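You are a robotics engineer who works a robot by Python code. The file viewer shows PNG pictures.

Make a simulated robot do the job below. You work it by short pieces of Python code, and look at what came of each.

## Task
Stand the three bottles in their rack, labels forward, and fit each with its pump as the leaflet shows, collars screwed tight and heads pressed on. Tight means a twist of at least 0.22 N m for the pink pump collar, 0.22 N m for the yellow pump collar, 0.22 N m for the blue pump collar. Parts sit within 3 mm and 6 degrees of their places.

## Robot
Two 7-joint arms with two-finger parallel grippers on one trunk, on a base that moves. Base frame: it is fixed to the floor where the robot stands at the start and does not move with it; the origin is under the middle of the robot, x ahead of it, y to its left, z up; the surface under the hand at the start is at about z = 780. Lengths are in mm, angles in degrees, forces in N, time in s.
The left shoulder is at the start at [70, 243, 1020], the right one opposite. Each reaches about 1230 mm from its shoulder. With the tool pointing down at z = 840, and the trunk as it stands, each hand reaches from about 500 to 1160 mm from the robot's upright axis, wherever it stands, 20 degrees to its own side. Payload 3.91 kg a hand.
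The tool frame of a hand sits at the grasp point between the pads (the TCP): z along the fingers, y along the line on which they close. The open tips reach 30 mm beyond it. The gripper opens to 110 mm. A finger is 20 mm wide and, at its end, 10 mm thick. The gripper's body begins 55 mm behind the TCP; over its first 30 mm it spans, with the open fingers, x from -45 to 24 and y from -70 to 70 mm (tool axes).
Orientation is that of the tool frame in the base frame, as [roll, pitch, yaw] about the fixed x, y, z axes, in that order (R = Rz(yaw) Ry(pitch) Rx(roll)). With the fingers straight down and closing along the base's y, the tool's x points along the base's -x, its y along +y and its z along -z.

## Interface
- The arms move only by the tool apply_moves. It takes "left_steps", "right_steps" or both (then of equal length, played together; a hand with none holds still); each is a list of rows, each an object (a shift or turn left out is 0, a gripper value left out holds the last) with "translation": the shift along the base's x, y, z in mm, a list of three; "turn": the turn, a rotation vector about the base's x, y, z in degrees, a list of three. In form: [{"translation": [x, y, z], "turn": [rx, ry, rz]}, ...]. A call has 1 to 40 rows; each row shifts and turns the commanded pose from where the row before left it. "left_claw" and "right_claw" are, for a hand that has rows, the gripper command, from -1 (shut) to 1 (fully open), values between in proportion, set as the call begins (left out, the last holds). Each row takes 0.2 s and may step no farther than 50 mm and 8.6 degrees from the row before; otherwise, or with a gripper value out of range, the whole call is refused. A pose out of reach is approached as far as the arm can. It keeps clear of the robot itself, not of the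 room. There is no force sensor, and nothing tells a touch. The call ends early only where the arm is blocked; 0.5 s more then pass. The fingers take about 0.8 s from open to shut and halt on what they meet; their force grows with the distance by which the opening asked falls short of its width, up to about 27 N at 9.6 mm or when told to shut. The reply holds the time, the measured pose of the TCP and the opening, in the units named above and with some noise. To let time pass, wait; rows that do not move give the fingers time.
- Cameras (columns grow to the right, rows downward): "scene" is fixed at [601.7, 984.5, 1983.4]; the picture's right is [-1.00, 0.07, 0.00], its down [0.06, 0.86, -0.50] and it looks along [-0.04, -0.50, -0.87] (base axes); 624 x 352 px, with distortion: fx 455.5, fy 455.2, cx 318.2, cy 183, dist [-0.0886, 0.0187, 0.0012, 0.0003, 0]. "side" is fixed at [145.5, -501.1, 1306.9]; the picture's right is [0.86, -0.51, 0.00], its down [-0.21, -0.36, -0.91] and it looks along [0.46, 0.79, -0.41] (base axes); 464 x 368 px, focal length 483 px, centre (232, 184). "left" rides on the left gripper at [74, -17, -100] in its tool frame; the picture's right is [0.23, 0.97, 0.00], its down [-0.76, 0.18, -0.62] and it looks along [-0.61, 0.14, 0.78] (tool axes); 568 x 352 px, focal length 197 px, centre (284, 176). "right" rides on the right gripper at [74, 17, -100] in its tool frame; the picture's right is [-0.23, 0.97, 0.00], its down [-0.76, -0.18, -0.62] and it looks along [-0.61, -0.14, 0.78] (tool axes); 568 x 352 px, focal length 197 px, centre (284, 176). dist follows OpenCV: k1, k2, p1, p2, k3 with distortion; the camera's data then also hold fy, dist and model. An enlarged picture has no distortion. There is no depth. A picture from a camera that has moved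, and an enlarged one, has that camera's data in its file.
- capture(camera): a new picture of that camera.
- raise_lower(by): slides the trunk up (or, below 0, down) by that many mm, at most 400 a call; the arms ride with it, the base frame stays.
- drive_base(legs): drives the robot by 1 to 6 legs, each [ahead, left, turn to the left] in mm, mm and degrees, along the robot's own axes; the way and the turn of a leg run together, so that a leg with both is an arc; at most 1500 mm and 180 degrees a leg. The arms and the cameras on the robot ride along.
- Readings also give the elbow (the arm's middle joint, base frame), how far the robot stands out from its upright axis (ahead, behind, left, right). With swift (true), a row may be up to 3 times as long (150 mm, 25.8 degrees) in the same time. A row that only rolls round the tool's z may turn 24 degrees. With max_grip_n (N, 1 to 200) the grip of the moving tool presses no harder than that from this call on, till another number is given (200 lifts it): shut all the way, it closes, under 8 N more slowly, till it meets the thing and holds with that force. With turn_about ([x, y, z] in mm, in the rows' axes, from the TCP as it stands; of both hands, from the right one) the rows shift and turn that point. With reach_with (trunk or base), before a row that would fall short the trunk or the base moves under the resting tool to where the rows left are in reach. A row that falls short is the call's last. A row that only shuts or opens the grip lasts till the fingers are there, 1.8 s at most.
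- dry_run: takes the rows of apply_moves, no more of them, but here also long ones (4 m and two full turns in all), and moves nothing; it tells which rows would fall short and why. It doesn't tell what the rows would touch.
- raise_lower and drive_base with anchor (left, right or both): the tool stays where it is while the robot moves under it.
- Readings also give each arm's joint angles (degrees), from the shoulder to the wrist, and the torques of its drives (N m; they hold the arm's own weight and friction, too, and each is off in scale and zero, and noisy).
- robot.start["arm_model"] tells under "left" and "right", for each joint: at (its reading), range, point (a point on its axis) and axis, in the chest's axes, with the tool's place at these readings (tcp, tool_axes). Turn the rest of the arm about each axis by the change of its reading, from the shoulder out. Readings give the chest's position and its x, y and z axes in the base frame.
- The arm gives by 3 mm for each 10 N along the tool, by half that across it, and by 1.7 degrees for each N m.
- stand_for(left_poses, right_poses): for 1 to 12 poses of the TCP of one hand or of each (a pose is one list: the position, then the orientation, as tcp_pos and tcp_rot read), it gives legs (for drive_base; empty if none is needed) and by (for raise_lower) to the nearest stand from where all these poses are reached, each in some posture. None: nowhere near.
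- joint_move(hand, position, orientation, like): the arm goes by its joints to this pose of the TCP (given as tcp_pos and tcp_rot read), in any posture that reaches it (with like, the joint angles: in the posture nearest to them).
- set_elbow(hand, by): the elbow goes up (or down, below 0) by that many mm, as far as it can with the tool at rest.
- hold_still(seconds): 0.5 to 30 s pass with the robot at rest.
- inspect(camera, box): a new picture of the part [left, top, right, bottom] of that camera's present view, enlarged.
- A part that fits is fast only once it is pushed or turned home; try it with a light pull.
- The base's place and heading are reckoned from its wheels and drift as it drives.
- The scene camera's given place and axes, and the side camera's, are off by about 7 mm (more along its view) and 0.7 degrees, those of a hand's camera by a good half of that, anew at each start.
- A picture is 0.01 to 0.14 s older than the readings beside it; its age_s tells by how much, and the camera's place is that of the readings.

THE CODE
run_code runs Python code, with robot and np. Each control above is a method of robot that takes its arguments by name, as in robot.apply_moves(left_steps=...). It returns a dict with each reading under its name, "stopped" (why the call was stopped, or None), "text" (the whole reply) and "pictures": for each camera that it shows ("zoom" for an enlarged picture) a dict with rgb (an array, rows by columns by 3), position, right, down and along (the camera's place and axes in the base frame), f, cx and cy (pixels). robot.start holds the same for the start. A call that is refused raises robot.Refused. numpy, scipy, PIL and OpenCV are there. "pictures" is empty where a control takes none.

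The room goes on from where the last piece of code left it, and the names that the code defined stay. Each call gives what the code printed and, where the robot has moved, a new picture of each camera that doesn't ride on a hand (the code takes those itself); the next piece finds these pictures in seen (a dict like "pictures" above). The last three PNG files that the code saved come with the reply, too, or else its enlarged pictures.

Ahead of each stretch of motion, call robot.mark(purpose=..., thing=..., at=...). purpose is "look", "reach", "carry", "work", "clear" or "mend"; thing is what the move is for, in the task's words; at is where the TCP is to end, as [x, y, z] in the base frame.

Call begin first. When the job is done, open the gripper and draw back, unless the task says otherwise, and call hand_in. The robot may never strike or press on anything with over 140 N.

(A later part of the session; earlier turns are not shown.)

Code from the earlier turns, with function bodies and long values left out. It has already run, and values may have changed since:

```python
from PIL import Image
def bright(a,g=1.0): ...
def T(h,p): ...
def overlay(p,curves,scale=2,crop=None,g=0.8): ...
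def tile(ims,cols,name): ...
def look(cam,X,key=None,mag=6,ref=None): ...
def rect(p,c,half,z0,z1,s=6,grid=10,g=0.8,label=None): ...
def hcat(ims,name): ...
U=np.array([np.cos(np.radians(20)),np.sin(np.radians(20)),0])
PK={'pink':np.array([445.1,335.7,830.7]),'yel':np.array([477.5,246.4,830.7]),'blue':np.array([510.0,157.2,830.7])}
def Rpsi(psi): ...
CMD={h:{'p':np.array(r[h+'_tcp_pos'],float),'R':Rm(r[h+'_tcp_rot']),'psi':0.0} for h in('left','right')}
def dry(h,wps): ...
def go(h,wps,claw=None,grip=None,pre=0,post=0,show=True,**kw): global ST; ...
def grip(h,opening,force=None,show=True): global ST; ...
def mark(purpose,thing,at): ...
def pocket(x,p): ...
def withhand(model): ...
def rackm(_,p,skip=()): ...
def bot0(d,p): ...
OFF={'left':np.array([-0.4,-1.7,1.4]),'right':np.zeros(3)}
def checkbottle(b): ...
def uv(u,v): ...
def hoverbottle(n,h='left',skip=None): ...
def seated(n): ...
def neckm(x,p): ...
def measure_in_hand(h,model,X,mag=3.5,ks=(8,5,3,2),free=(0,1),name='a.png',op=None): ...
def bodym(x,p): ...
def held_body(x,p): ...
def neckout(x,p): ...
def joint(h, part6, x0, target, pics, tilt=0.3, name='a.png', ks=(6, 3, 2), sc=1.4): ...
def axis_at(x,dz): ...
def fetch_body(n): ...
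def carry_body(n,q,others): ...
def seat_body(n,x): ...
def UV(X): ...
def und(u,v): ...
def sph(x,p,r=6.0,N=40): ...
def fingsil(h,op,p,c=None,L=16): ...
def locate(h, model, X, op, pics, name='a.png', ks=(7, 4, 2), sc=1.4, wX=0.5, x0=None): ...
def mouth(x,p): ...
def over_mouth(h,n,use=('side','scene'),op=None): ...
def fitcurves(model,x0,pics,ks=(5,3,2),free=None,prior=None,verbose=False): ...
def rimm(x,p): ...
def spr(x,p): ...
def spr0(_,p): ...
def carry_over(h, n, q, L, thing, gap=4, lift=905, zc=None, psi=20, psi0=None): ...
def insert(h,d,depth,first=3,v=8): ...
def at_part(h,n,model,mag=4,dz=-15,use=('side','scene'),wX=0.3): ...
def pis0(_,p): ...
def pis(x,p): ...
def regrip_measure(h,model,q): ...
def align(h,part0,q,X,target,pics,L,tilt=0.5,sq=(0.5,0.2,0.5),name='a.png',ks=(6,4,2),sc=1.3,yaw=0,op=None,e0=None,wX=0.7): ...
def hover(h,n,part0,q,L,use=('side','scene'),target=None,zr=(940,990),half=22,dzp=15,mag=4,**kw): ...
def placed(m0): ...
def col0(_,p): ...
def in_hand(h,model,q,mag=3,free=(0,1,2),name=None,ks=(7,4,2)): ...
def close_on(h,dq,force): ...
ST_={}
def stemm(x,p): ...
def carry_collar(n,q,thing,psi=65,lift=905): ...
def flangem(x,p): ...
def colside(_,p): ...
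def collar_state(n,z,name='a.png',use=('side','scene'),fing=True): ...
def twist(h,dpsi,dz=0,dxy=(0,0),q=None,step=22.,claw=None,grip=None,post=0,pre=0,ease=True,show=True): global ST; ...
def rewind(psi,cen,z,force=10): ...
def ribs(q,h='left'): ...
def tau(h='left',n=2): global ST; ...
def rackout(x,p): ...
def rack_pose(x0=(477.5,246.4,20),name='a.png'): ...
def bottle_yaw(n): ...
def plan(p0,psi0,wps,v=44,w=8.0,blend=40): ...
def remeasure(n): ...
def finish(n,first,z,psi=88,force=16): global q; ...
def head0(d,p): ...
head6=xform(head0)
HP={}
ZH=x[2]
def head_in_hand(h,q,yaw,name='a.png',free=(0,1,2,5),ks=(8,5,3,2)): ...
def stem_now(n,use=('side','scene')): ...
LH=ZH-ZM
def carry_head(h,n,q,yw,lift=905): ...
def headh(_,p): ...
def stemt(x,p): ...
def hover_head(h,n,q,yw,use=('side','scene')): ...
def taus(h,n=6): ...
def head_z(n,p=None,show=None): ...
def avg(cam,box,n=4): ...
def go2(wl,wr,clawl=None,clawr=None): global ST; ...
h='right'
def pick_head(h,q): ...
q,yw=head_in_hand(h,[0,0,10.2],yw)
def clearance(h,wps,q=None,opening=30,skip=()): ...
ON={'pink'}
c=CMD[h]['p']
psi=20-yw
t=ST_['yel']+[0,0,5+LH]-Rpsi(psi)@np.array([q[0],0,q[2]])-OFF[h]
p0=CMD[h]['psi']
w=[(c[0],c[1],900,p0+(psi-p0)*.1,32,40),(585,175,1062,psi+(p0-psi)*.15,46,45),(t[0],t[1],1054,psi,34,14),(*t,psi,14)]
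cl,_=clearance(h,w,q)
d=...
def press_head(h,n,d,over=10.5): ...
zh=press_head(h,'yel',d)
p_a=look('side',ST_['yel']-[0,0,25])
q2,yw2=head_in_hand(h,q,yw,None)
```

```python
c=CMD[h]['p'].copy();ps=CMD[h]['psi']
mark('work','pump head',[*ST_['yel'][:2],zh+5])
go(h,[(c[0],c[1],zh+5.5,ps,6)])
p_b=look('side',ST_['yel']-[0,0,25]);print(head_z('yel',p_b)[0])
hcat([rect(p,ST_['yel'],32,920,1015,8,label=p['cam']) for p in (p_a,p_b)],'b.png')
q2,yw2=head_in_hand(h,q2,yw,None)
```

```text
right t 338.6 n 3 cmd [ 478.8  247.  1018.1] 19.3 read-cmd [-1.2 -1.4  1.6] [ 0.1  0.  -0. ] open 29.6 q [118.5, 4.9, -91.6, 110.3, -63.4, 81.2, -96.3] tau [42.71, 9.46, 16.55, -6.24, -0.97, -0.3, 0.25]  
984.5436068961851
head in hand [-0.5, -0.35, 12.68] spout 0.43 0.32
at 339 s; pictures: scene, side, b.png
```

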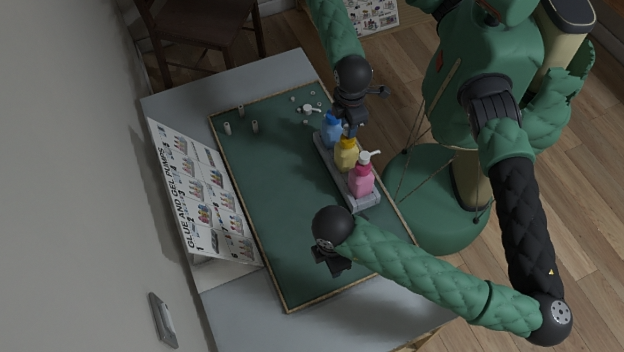

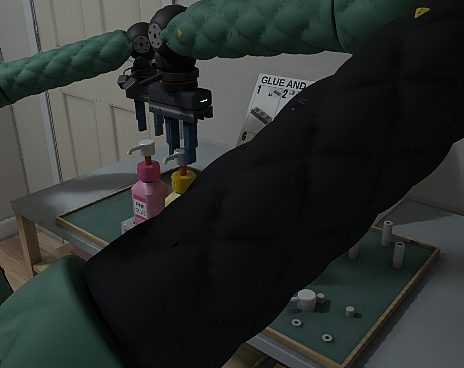

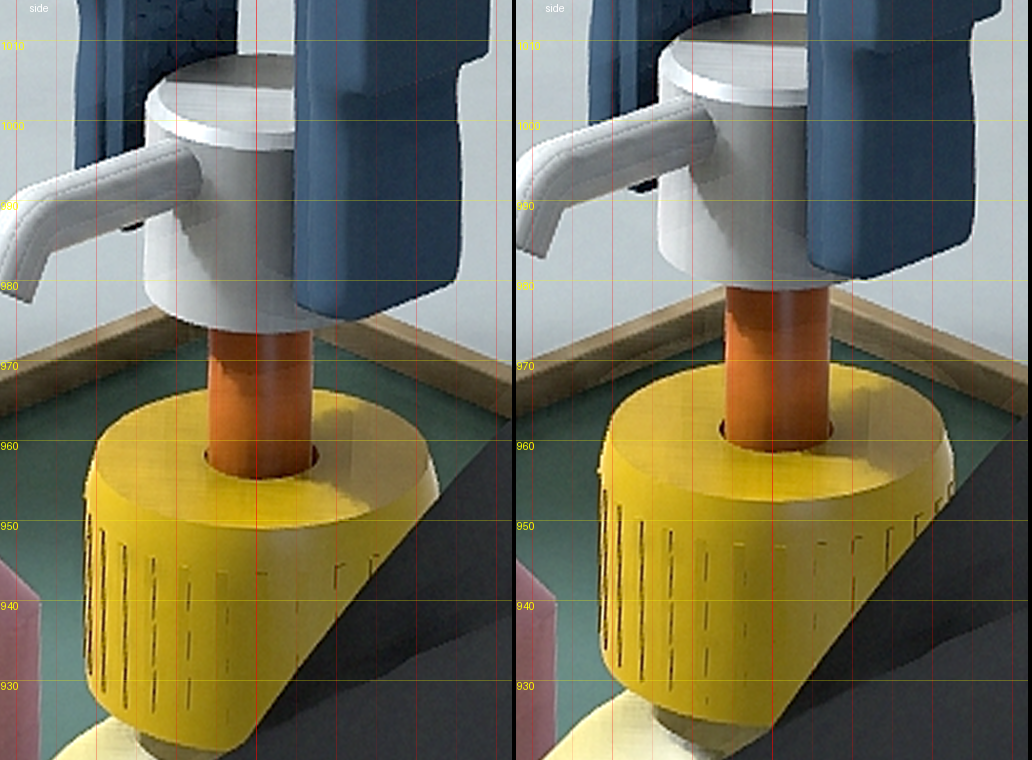

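```python
c=CMD[h]['p'].copy();ps=CMD[h]['psi']
mark('work','pump head',[*ST_['yel'][:2],1011])
go(h,[(c[0],c[1],1011.0,ps,4)])
mark('clear','pump head',[*ST_['yel'][:2],1060])
grip(h,46)
print('head z',head_z('yel')[0]);ON.add('yel')
B=HP['headB'];psB=B[5]-180;tB=np.r_[B[:2],858]-OFF['right']
w=[(c[0],c[1],1072,ps,30,25),(585,90,1060,2,46,55),(tB[0],tB[1]+4,905,psB+2,44,30),(*tB,psB,22)]
cl=clearance(h,w,None,46);print(cl,dry(h,w+[(tB[0],tB[1],821,psB)]))
print(plan(CMD[h]['p'],CMD[h]['psi'],w).round(0))
```

```text
right t 339.3 n 2 cmd [ 478.8  247.  1011. ] 19.3 read-cmd [-1.5 -0.3  4.4] [ 0.1 -0.1 -0. ] open 29.6 q [118.4, 4.8, -92.2, 110.6, -63.9, 80.4, -96.2] tau [42.32, 6.94, 13.74, -5.92, -0.98, -0.44, 0.15]  
right t 339.9 n 1 cmd [ 478.8  247.  1011. ] 19.3 read-cmd [-1.2 -1.3  1.6] [ 0.1 -0.1 -0. ] open 46.2 q [118.3, 4.7, -92.4, 110.6, -64.0, 80.4, -96.1] tau [43.38, 9.6, 16.3, -5.47, -1.05, -0.48, 0.28]  
head z 979.4186068961851
({'pink': np.float64(41.5), 'yel': np.float64(9.7), 'blue': np.float64(42.2)}, 13) every row is in reach
[[ 479.  247. 1022.   19.]
 [ 479.  247. 1050.   19.]
 [ 493.  226. 1070.   17.]
 [ 518.  188. 1068.   13.]
 [ 544.  151. 1065.    9.]
 [ 568.  113. 1059.    4.]
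 [ 582.   80. 1034.   -0.]
 [ 584.   57.  998.   -4.]
 [ 583.   37.  959.   -7.]
 [ 583.   18.  921.  -11.]
 [ 582.    8.  891.  -13.]
 [ 582.    6.  868.  -14.]
 [ 582.    5.  857.  -14.]]
at 340 s; pictures: scene, side, 692_zoom.png
```

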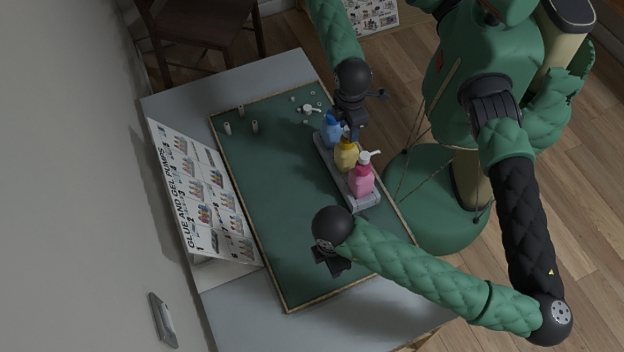

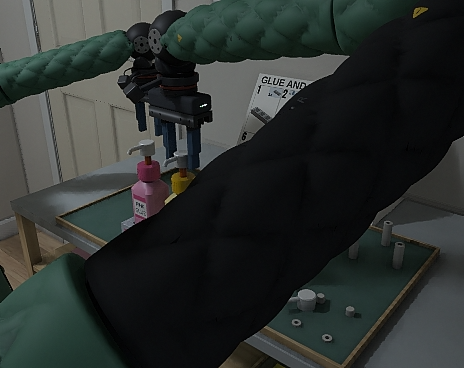

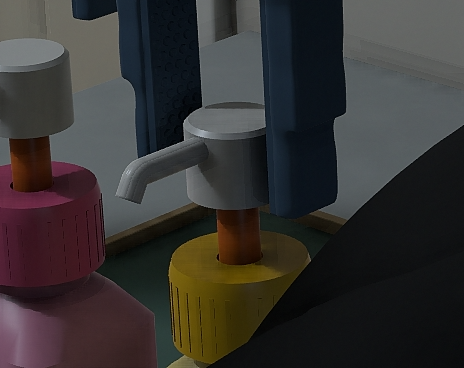

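```python
mark('reach','pump head',[B[0],B[1],821.5])
go(h,w)
q,yw=head_in_hand(h,[0,0,858-ZH],0)
pics=[look(k,np.r_[B[:2],815]) for k in ('side','scene')]
tile([bright(p['rgb'],.8) for p in pics],2,'b.png')
```

```text
right t 342.9 n 13 cmd [582.3   4.6 857.4] -14.4 read-cmd [-2.1  2.2  4.2] [-0.1 -0.1 -0.1] open 46.2 q [111.7, 29.6, -108.4, 123.3, -78.4, 73.8, -76.3] tau [45.03, -0.71, 15.21, -3.74, -1.13, -0.25, 0.21]  
head in hand [-0.3, -1.31, 48.23] spout -0.11 0.25
at 343 s; pictures: scene, side, a.png, b.png
```

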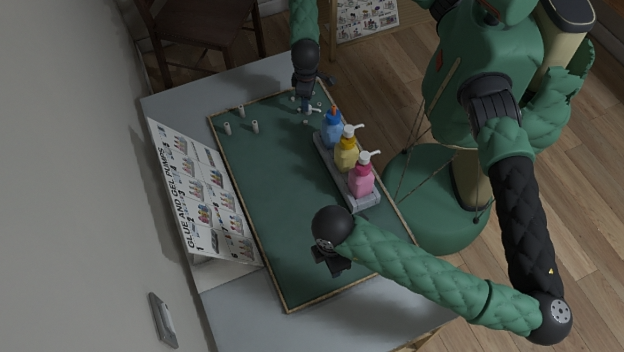

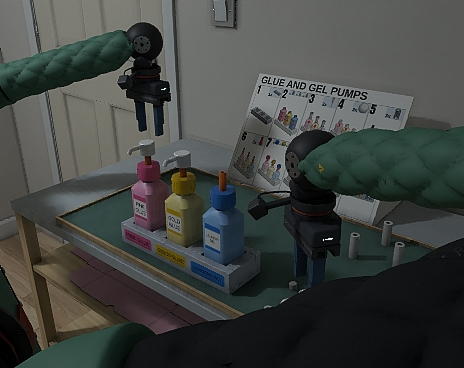

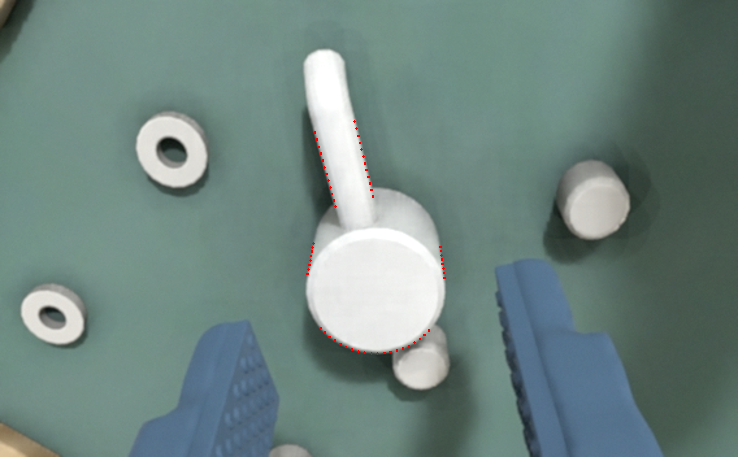

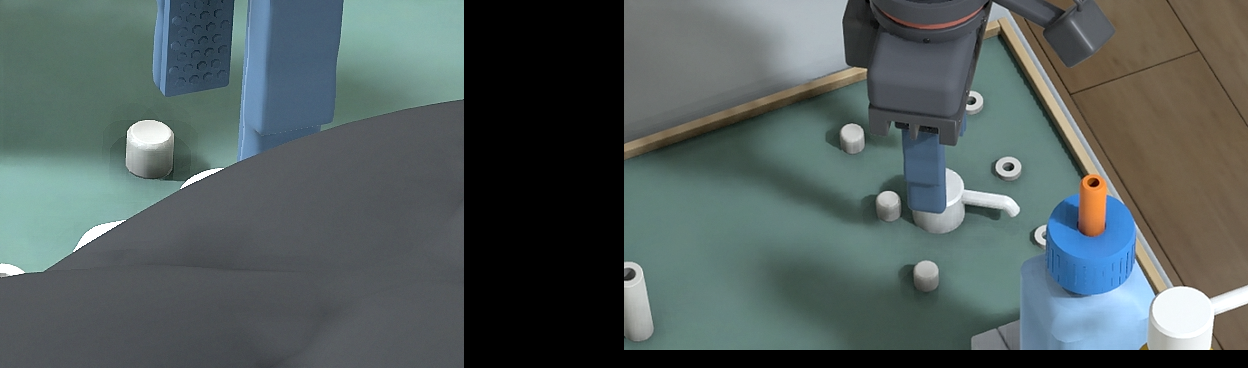

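```python
pick_head(h,q-np.array([0,-0.3,0.6]))
q,yw=head_in_hand(h,[0,0,10.5],yw)
stem_now('blue')
c=CMD[h]['p'];psi=20-yw;t=ST_['blue']+[0,0,4+LH]-Rpsi(psi)@np.array([q[0],0,q[2]])-OFF[h];p0=CMD[h]['psi']
w=[(c[0],c[1],900,p0+(psi-p0)*.1,32,40),(555,75,1058,psi+(p0-psi)*.15,46,40),(t[0],t[1],1052,psi,34,14),(*t,psi,14)]
print(t,clearance(h,w,q),dry(h,w));print(plan(CMD[h]['p'],CMD[h]['psi'],w).round(0))
```

```text
right t 344.3 n 4 cmd [582.4   3.6 820. ] -14.4 read-cmd [-1.5 -1.1  2.7] [-0.1 -0.1 -0.2] open 46.2 q [109.6, 29.2, -110.7, 123.6, -81.8, 71.7, -75.4] tau [46.0, -1.37, 15.82, -3.63, -0.88, -0.53, 0.21]  
right t 345.1 n 1 cmd [582.4   3.6 820. ] -14.4 read-cmd [-1.9 -1.6  2.2] [-0.2  0.1 -0.2] open 29.2 q [109.6, 29.2, -110.7, 123.6, -81.7, 71.8, -75.4] tau [46.15, -1.36, 16.17, -3.18, -1.01, -0.39, 0.21]  
head in hand [-1.03, -0.26, 11.81] spout 0.05 0.3
blue stem [509.57, 157.19, 990.83] 0.24
[ 510.1  157.3 1029.8] ({'pink': np.float64(133.8), 'yel': np.float64(51.7), 'blue': np.float64(9.0)}, 12) every row is in reach
[[ 582.    4.  829.  -14.]
 [ 582.    4.  856.  -13.]
 [ 582.    5.  887.  -11.]
 [ 578.   14.  923.   -7.]
 [ 572.   31.  961.   -1.]
 [ 565.   48.  999.    5.]
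 [ 558.   67. 1036.   11.]
 [ 545.   94. 1054.   16.]
 [ 529.  122. 1055.   18.]
 [ 515.  149. 1052.   19.]
 [ 510.  157. 1038.   20.]
 [ 510.  157. 1030.   20.]]
at 345 s; pictures: scene, side, a.png
```

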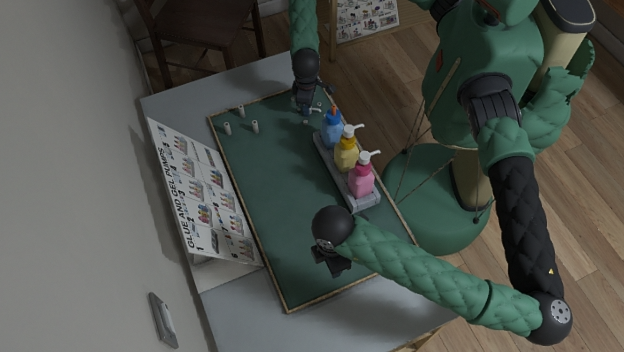

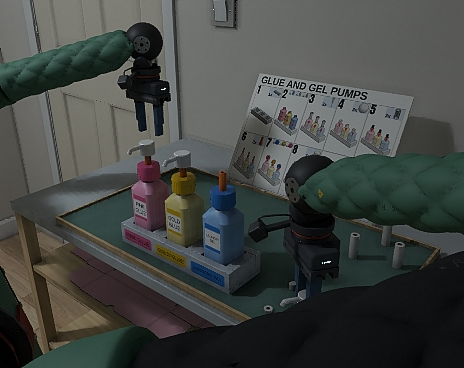

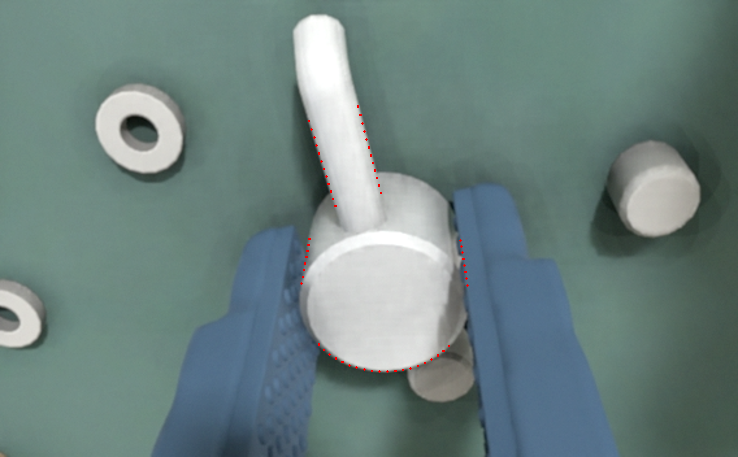

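```python
mark('carry','pump head',t-[0,0,15]);go(h,w)
pp=look('side',ST_['blue']+[0,0,5]);vis=pp['rgb'][150:220,200:260].mean()
print('side brightness',vis)
d,x=hover_head(h,'blue',q,yw,use=('side','scene') if vis>40 else ('scene',))
```

```text
right t 347.9 n 12 cmd [ 510.1  157.3 1029.8] 20.0 read-cmd [-0.6 -2.3  3.6] [-0.1  0.1  0.1] open 29.2 q [119.2, 14.9, -92.8, 115.2, -62.7, 82.7, -102.3] tau [43.6, 4.32, 14.47, -6.36, -0.93, -0.56, 0.32]  
side brightness 44.65690476190476
hand err [-1.22, -1.49, 2.72] [0.05, 0.04, 0.04] in tool [-0.37, -0.13, 11.61] tilt [-0.1, 0.4] bottom [509.09, 155.83, 997.14] target moved [0.01, -0.17] 0.44
shift [0.49, 1.2, -6.31]
at 348 s; pictures: scene, side, a.png, b.png
```

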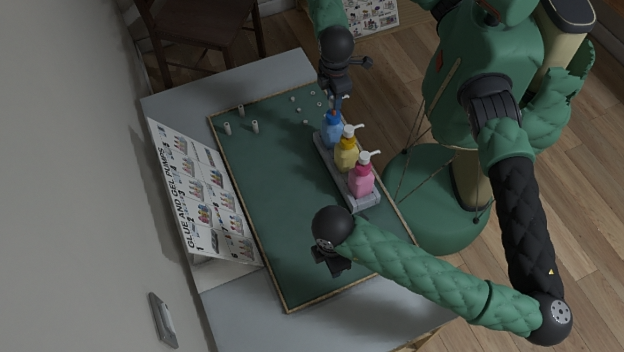

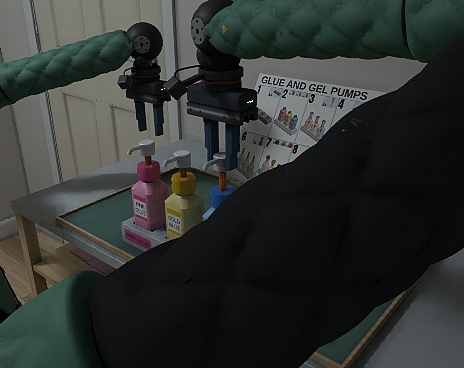

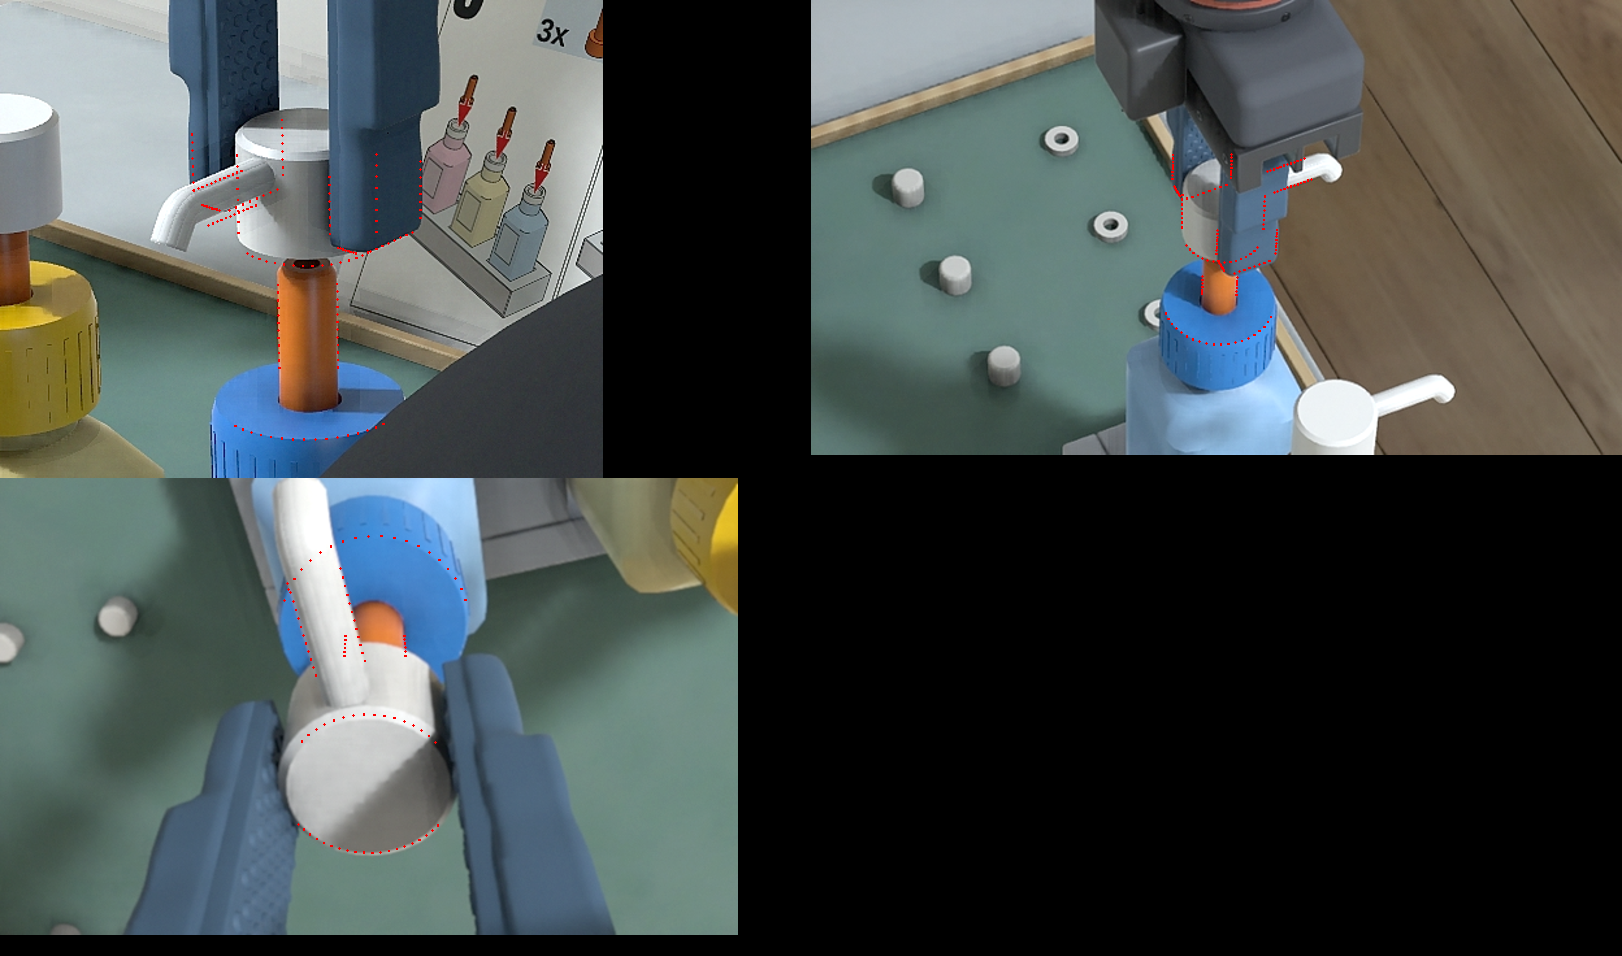

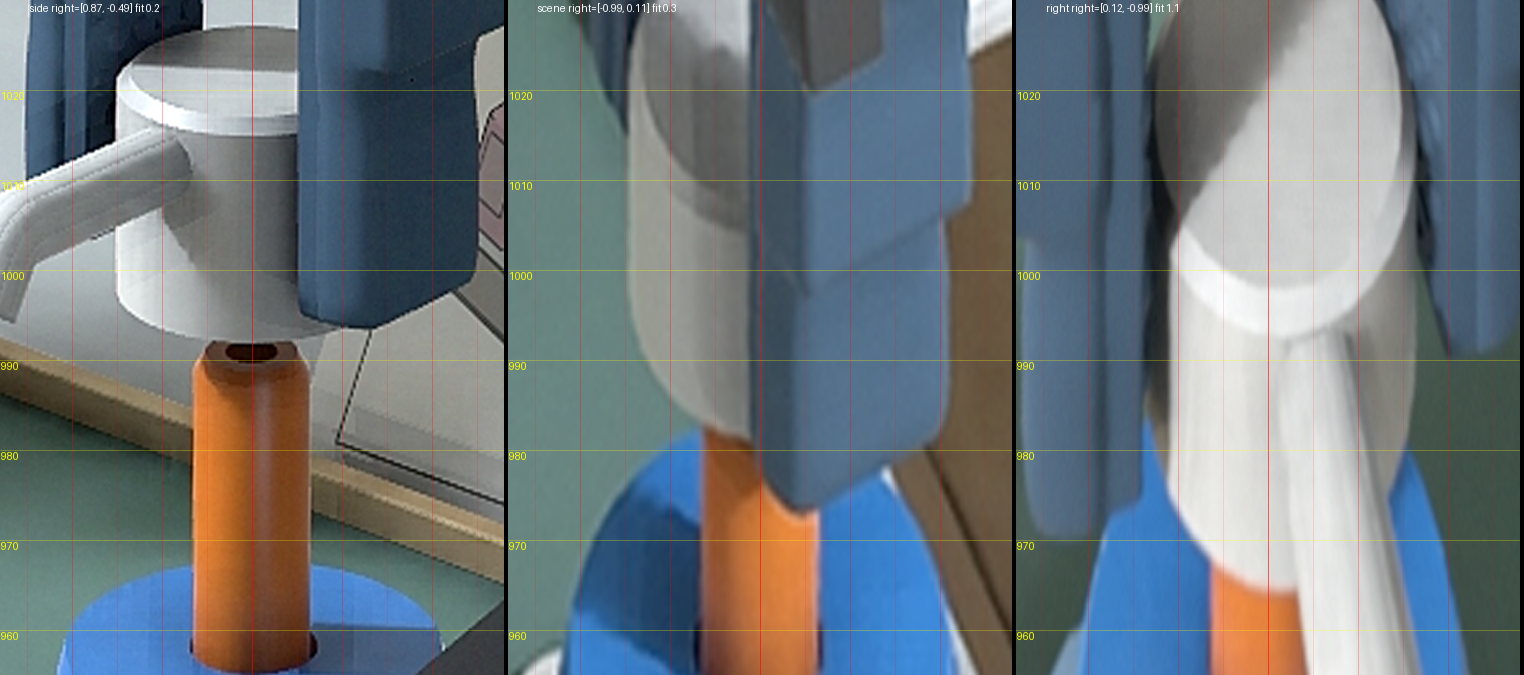

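```python
zh=press_head(h,'blue',[0.55,1.1,-7.0],over=9.5)
p_a=look('side',ST_['blue']-[0,0,25]);print(zh,head_z('blue',p_a)[0])
hcat([rect(p,ST_['blue'],32,920,1015,8,label=p['cam']) for p in (p_a,)],'b.png')
q2,yw2=head_in_hand(h,q,yw,None)
```

```text
right t 349.5 n 6 cmd [ 510.6  158.4 1002.2] 20.0 read-cmd [-0.2 -0.3 10.9] [-0.1 -0.   0.1] open 29.5 q [117.7, 14.6, -93.7, 115.7, -64.5, 81.8, -101.7] tau [32.81, 0.25, 4.46, -2.17, -1.09, -0.48, 0.18]  
1011.7030279050836 979.3325646538556
head in hand [-1.03, -0.39, 12.38] spout 0.14 0.34
at 350 s; pictures: scene, side, b.png
```

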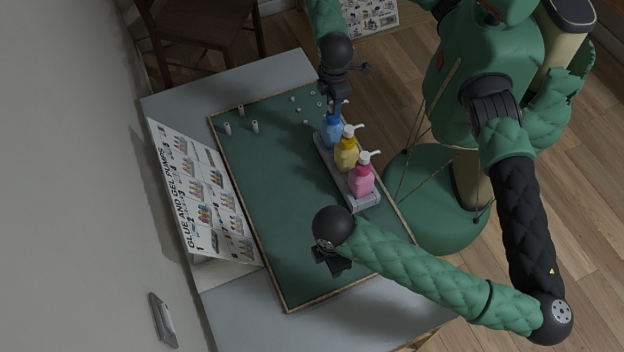

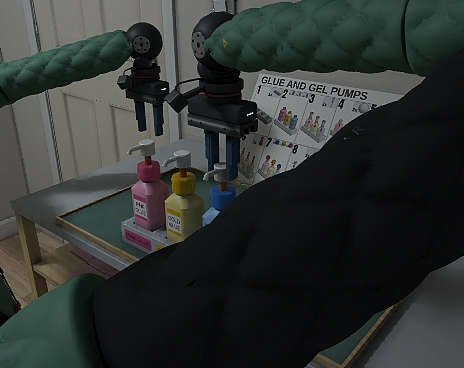

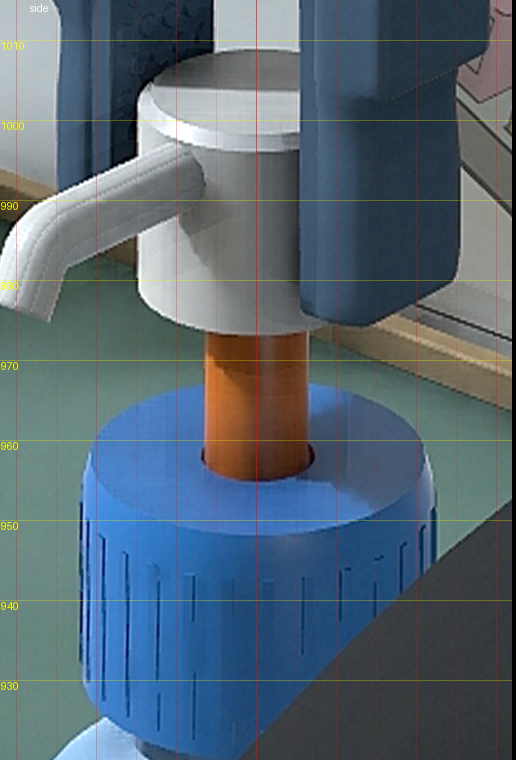

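```python
c=CMD[h]['p'].copy();ps=CMD[h]['psi']
mark('work','pump head',[*ST_['blue'][:2],zh+5])
go(h,[(c[0],c[1],zh+6,ps,6)])
p_b=look('side',ST_['blue']-[0,0,25]);print(head_z('blue',p_b)[0])
hcat([rect(p,ST_['blue'],32,920,1015,8,label=p['cam']) for p in (p_a,p_b)],'b.png')
```

```text
right t 350.7 n 3 cmd [ 510.6  158.4 1017.7] 20.0 read-cmd [-1.2 -0.2  2.3] [-0.2  0.   0.1] open 29.0 q [118.4, 14.7, -93.5, 115.8, -63.8, 81.9, -101.8] tau [44.13, 4.9, 16.21, -7.29, -0.94, -0.36, 0.26]  
984.0825646538556
at 351 s; pictures: scene, side, b.png
```

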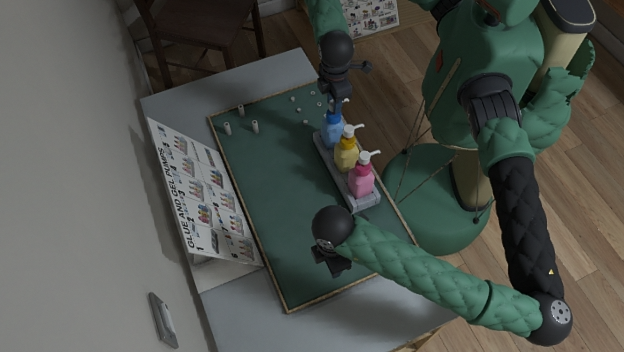

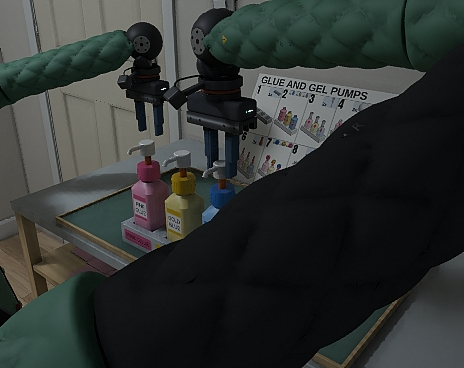

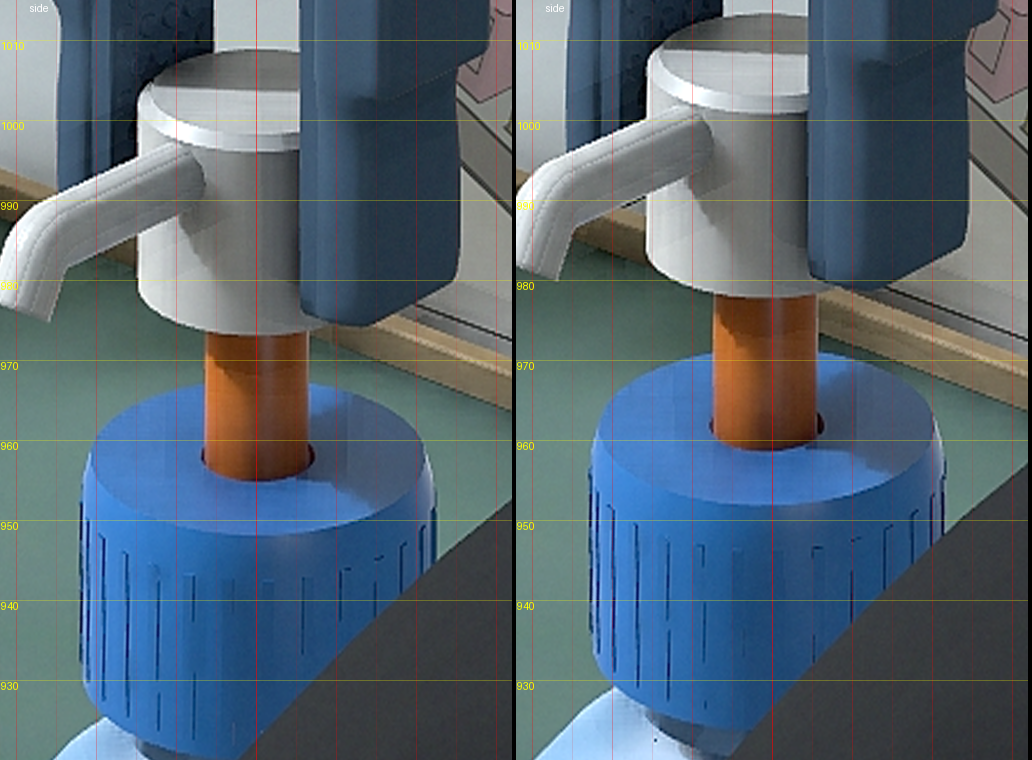

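```python
c=CMD[h]['p'].copy();ps=CMD[h]['psi']
mark('work','pump head',[*ST_['blue'][:2],1011])
go(h,[(c[0],c[1],1011.0,ps,4)])
mark('clear','pump head',[700,20,1060])
grip(h,56)
ON.add('blue')
print('head z',head_z('blue')[0])
w=[(c[0],c[1],1075,ps,30,25),(700,20,1062,20,44)]
cl=clearance(h,w,None,56);print(cl)
go(h,w)
ps_=[look(k,np.r_[ST_['yel'][:2],900],mag=2.6) for k in ('side','scene')]
hcat([np.array(Image.fromarray(bright(p['rgb'],.7)).resize((int(p['rgb'].shape[1]*1.6),int(p['rgb'].shape[0]*1.6)),Image.BICUBIC)) for p in ps_],'a.png')
```

```text
right t 351.3 n 2 cmd [ 510.6  158.4 1011. ] 20.0 read-cmd [-0.7 -1.3  4.2] [-0.1 -0.   0.1] open 29.0 q [118.0, 14.7, -93.7, 116.0, -64.4, 81.6, -101.6] tau [41.96, 4.97, 14.69, -5.52, -0.91, -0.26, 0.32]  
right t 352.1 n 1 cmd [ 510.6  158.4 1011. ] 20.0 read-cmd [-0.9 -1.1  2.9] [-0.1 -0.   0.1] open 56.3 q [118.0, 14.7, -93.8, 116.0, -64.4, 81.6, -101.6] tau [44.17, 4.28, 15.62, -7.31, -0.94, -0.38, 0.23]  
head z 979.7075646538556
({'pink': np.float64(121.2), 'yel': np.float64(37.7), 'blue': np.float64(13.9)}, 9)
right t 354.5 n 9 cmd [ 700.   20. 1062.] 20.0 read-cmd [-0.8 -1.8  2. ] [-0.1 -0.   0.2] open 56.3 q [116.0, 27.1, -95.7, 101.9, -66.5, 91.3, -126.2] tau [48.19, -1.34, 16.94, -6.28, -1.09, -0.48, 0.16]  
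at 355 s; pictures: scene, side, a.png
```

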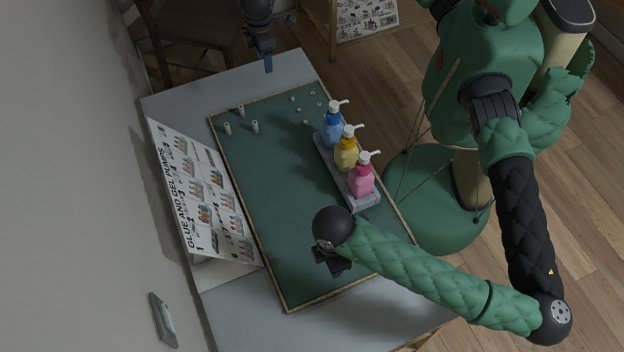

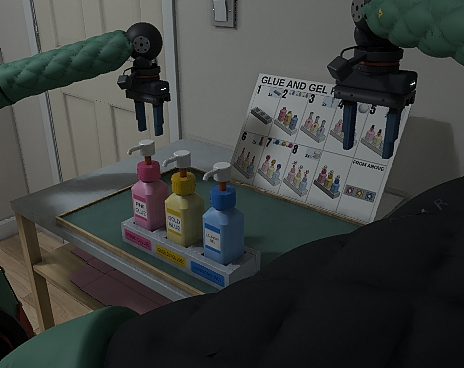

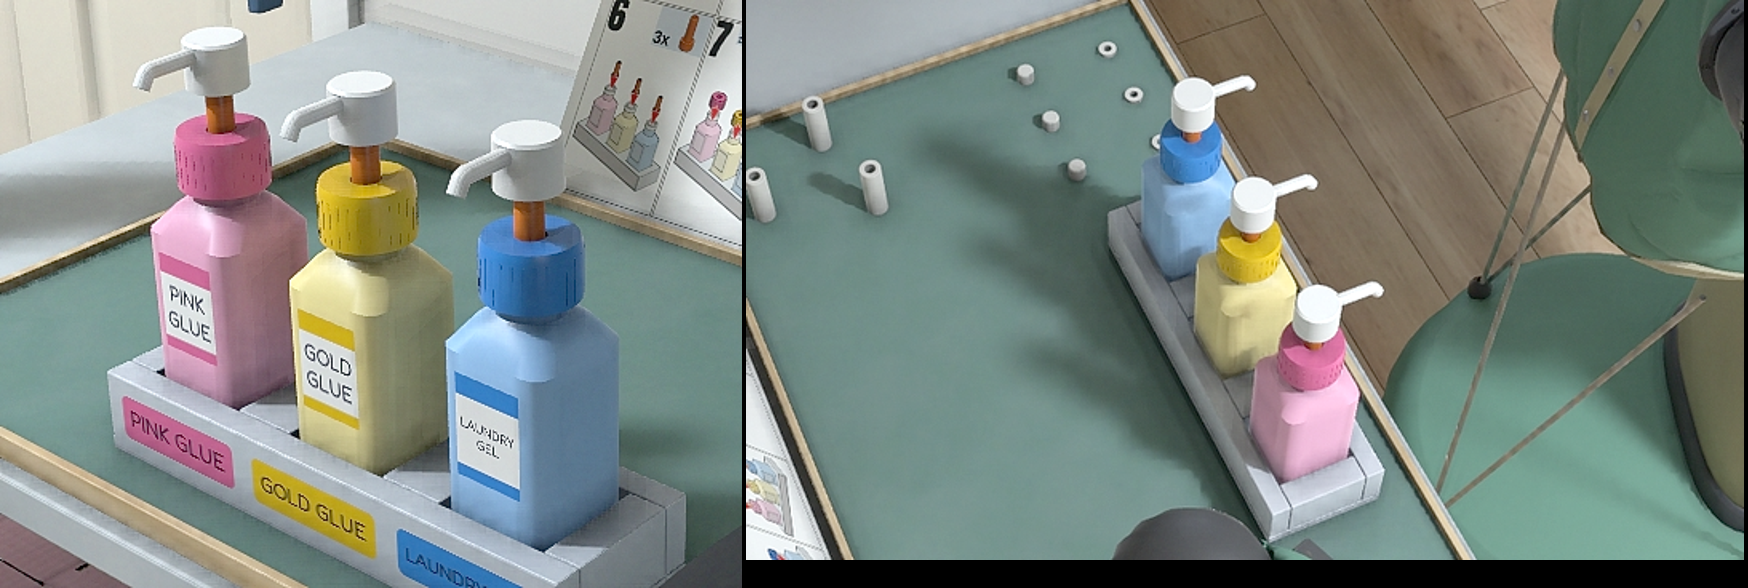

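```python
ov=[]
for n in ('pink','yel','blue'):
    X=np.r_[ST_[n][:2],1003.5];ps_=[look(k,X-[12,4,10]) for k in ('side','scene')]
    x,e,m=fitcurves(head6,np.r_[X,0,0,200],ps_,ks=(8,5,3,2),free=[0,1,2,5])
    print(n,'head',x.round(1).tolist(),round(e,2),'bottom',round(head_z(n)[0],1))
    ov+= [overlay(p,head6(x,p),1.0) for p in ps_]
    xc=collar_state(n,958.4,None)
    b,e=bottle_yaw(n);print('  bottle',b.round(1).tolist(),round(e,2),'pocket',PK[n])
tile(ov,2,'a.png')
rack_pose(name='b.png')
```

```text
pink head [444.4, 336.0, 1003.8, 0.0, 0.0, 200.3] 0.28 bottom 979.8
numpy/_core/fromnumeric.py:3860: RuntimeWarning: Mean of empty slice.
  return _methods._mean(a, axis=axis, dtype=dtype,
numpy/_core/_methods.py:144: RuntimeWarning: invalid value encountered in scalar divide
  ret = ret.dtype.type(ret / rcount)
collar top [444.16, 335.46, 958.32] 0.24 stem [444.16, 335.46, 3247.21] nan
  bottle [444.7, 335.9, 795.2, -0.1, -0.2, 200.0] 0.26 pocket [445.1 335.7 830.7]
yel head [476.7, 246.4, 1003.9, 0.0, 0.0, 200.6] 0.27 bottom 979.4
collar top [476.82, 246.14, 958.3] 0.26 stem [476.82, 246.14, 3120.17] nan
  bottle [477.2, 246.6, 795.2, -0.0, -0.1, 199.5] 0.25 pocket [477.5 246.4 830.7]
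blue head [509.5, 157.9, 1003.9, 0.0, 0.0, 200.8] 0.3 bottom 979.7
collar top [509.89, 157.06, 958.45] 0.24 stem [509.89, 157.06, 2982.22] nan
  bottle [510.2, 157.3, 795.0, -0.2, 0.1, 198.3] 0.24 pocket [510.  157.2 830.7]
rack [477.08, 246.66, 19.98] 0.39 176
at 355 s; pictures: a.png, b.png
```

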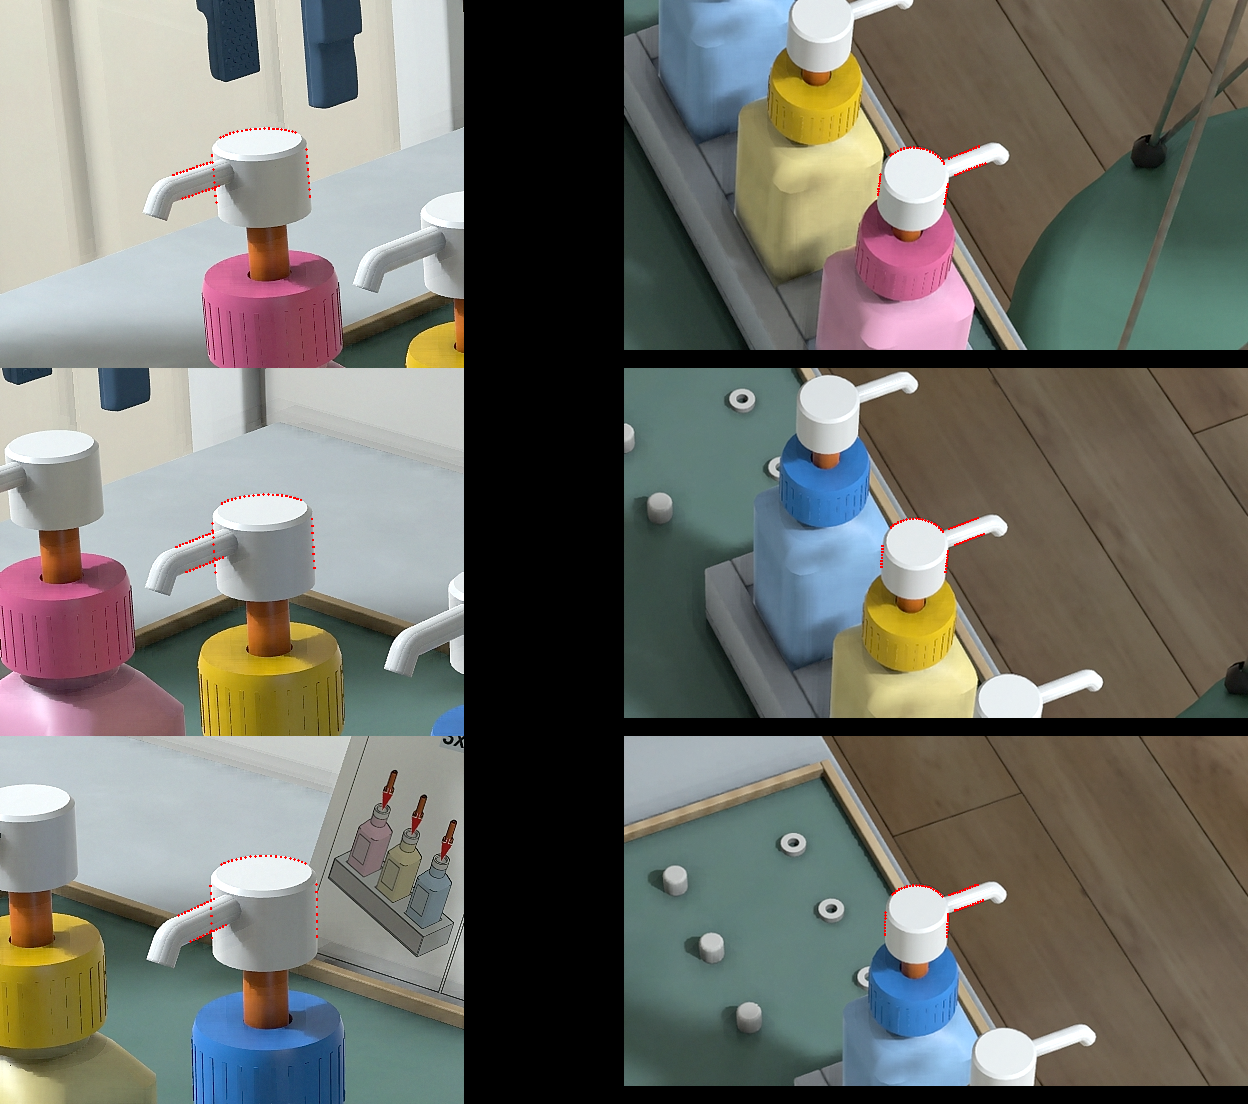

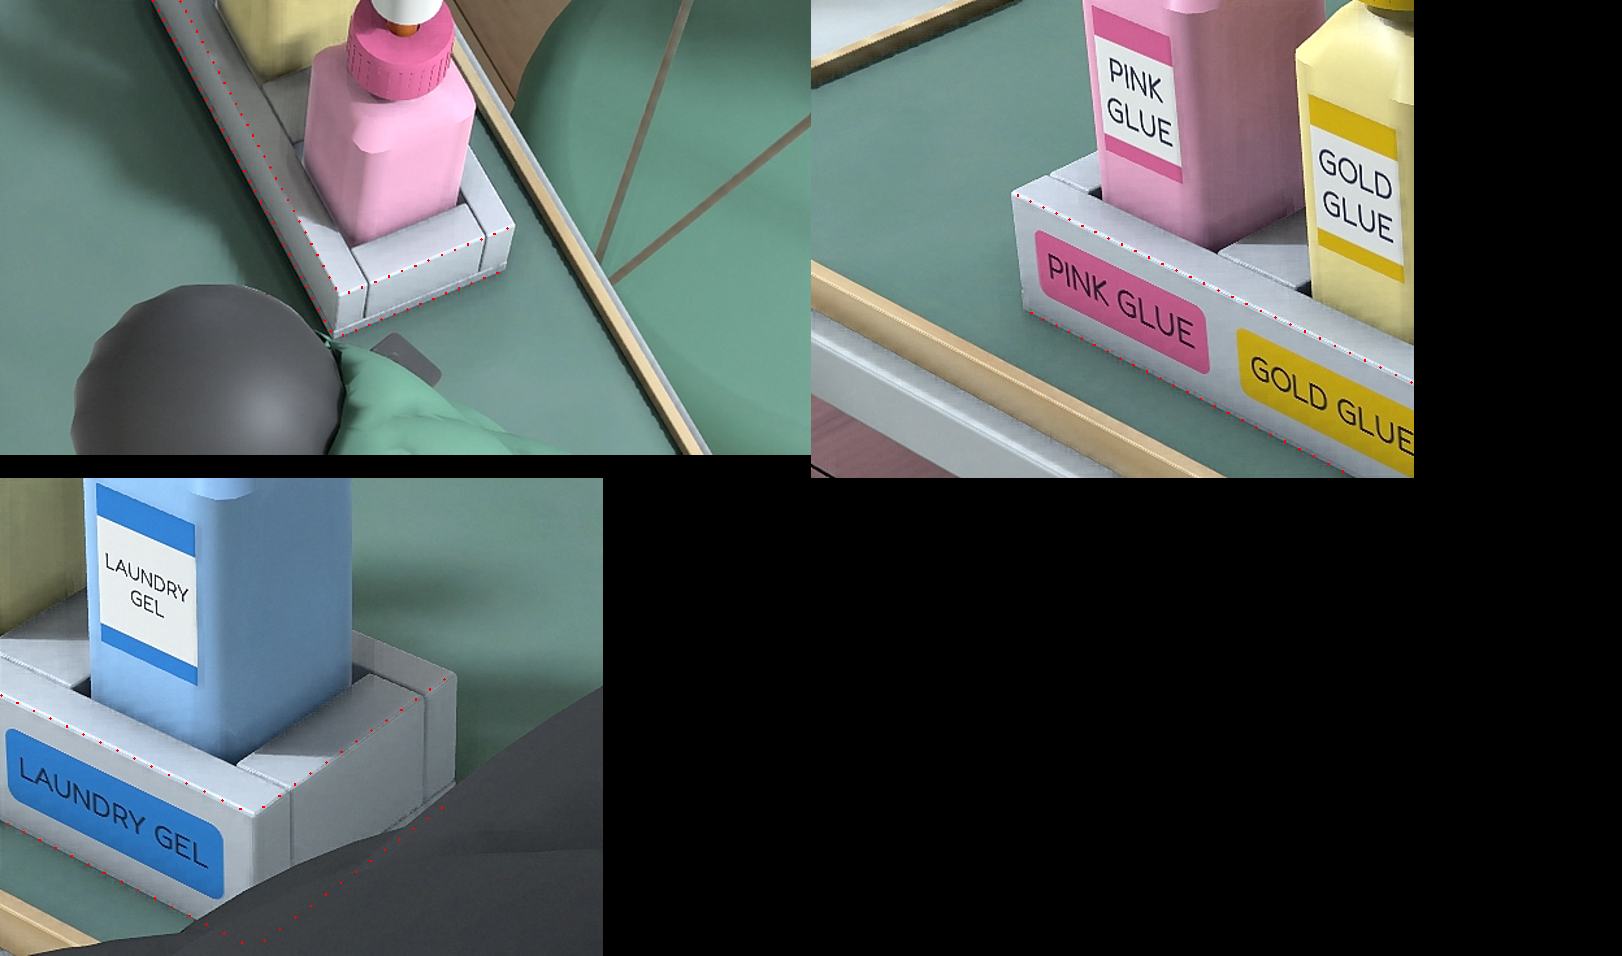

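Request:
hand_in()

```text
Handed in.
```

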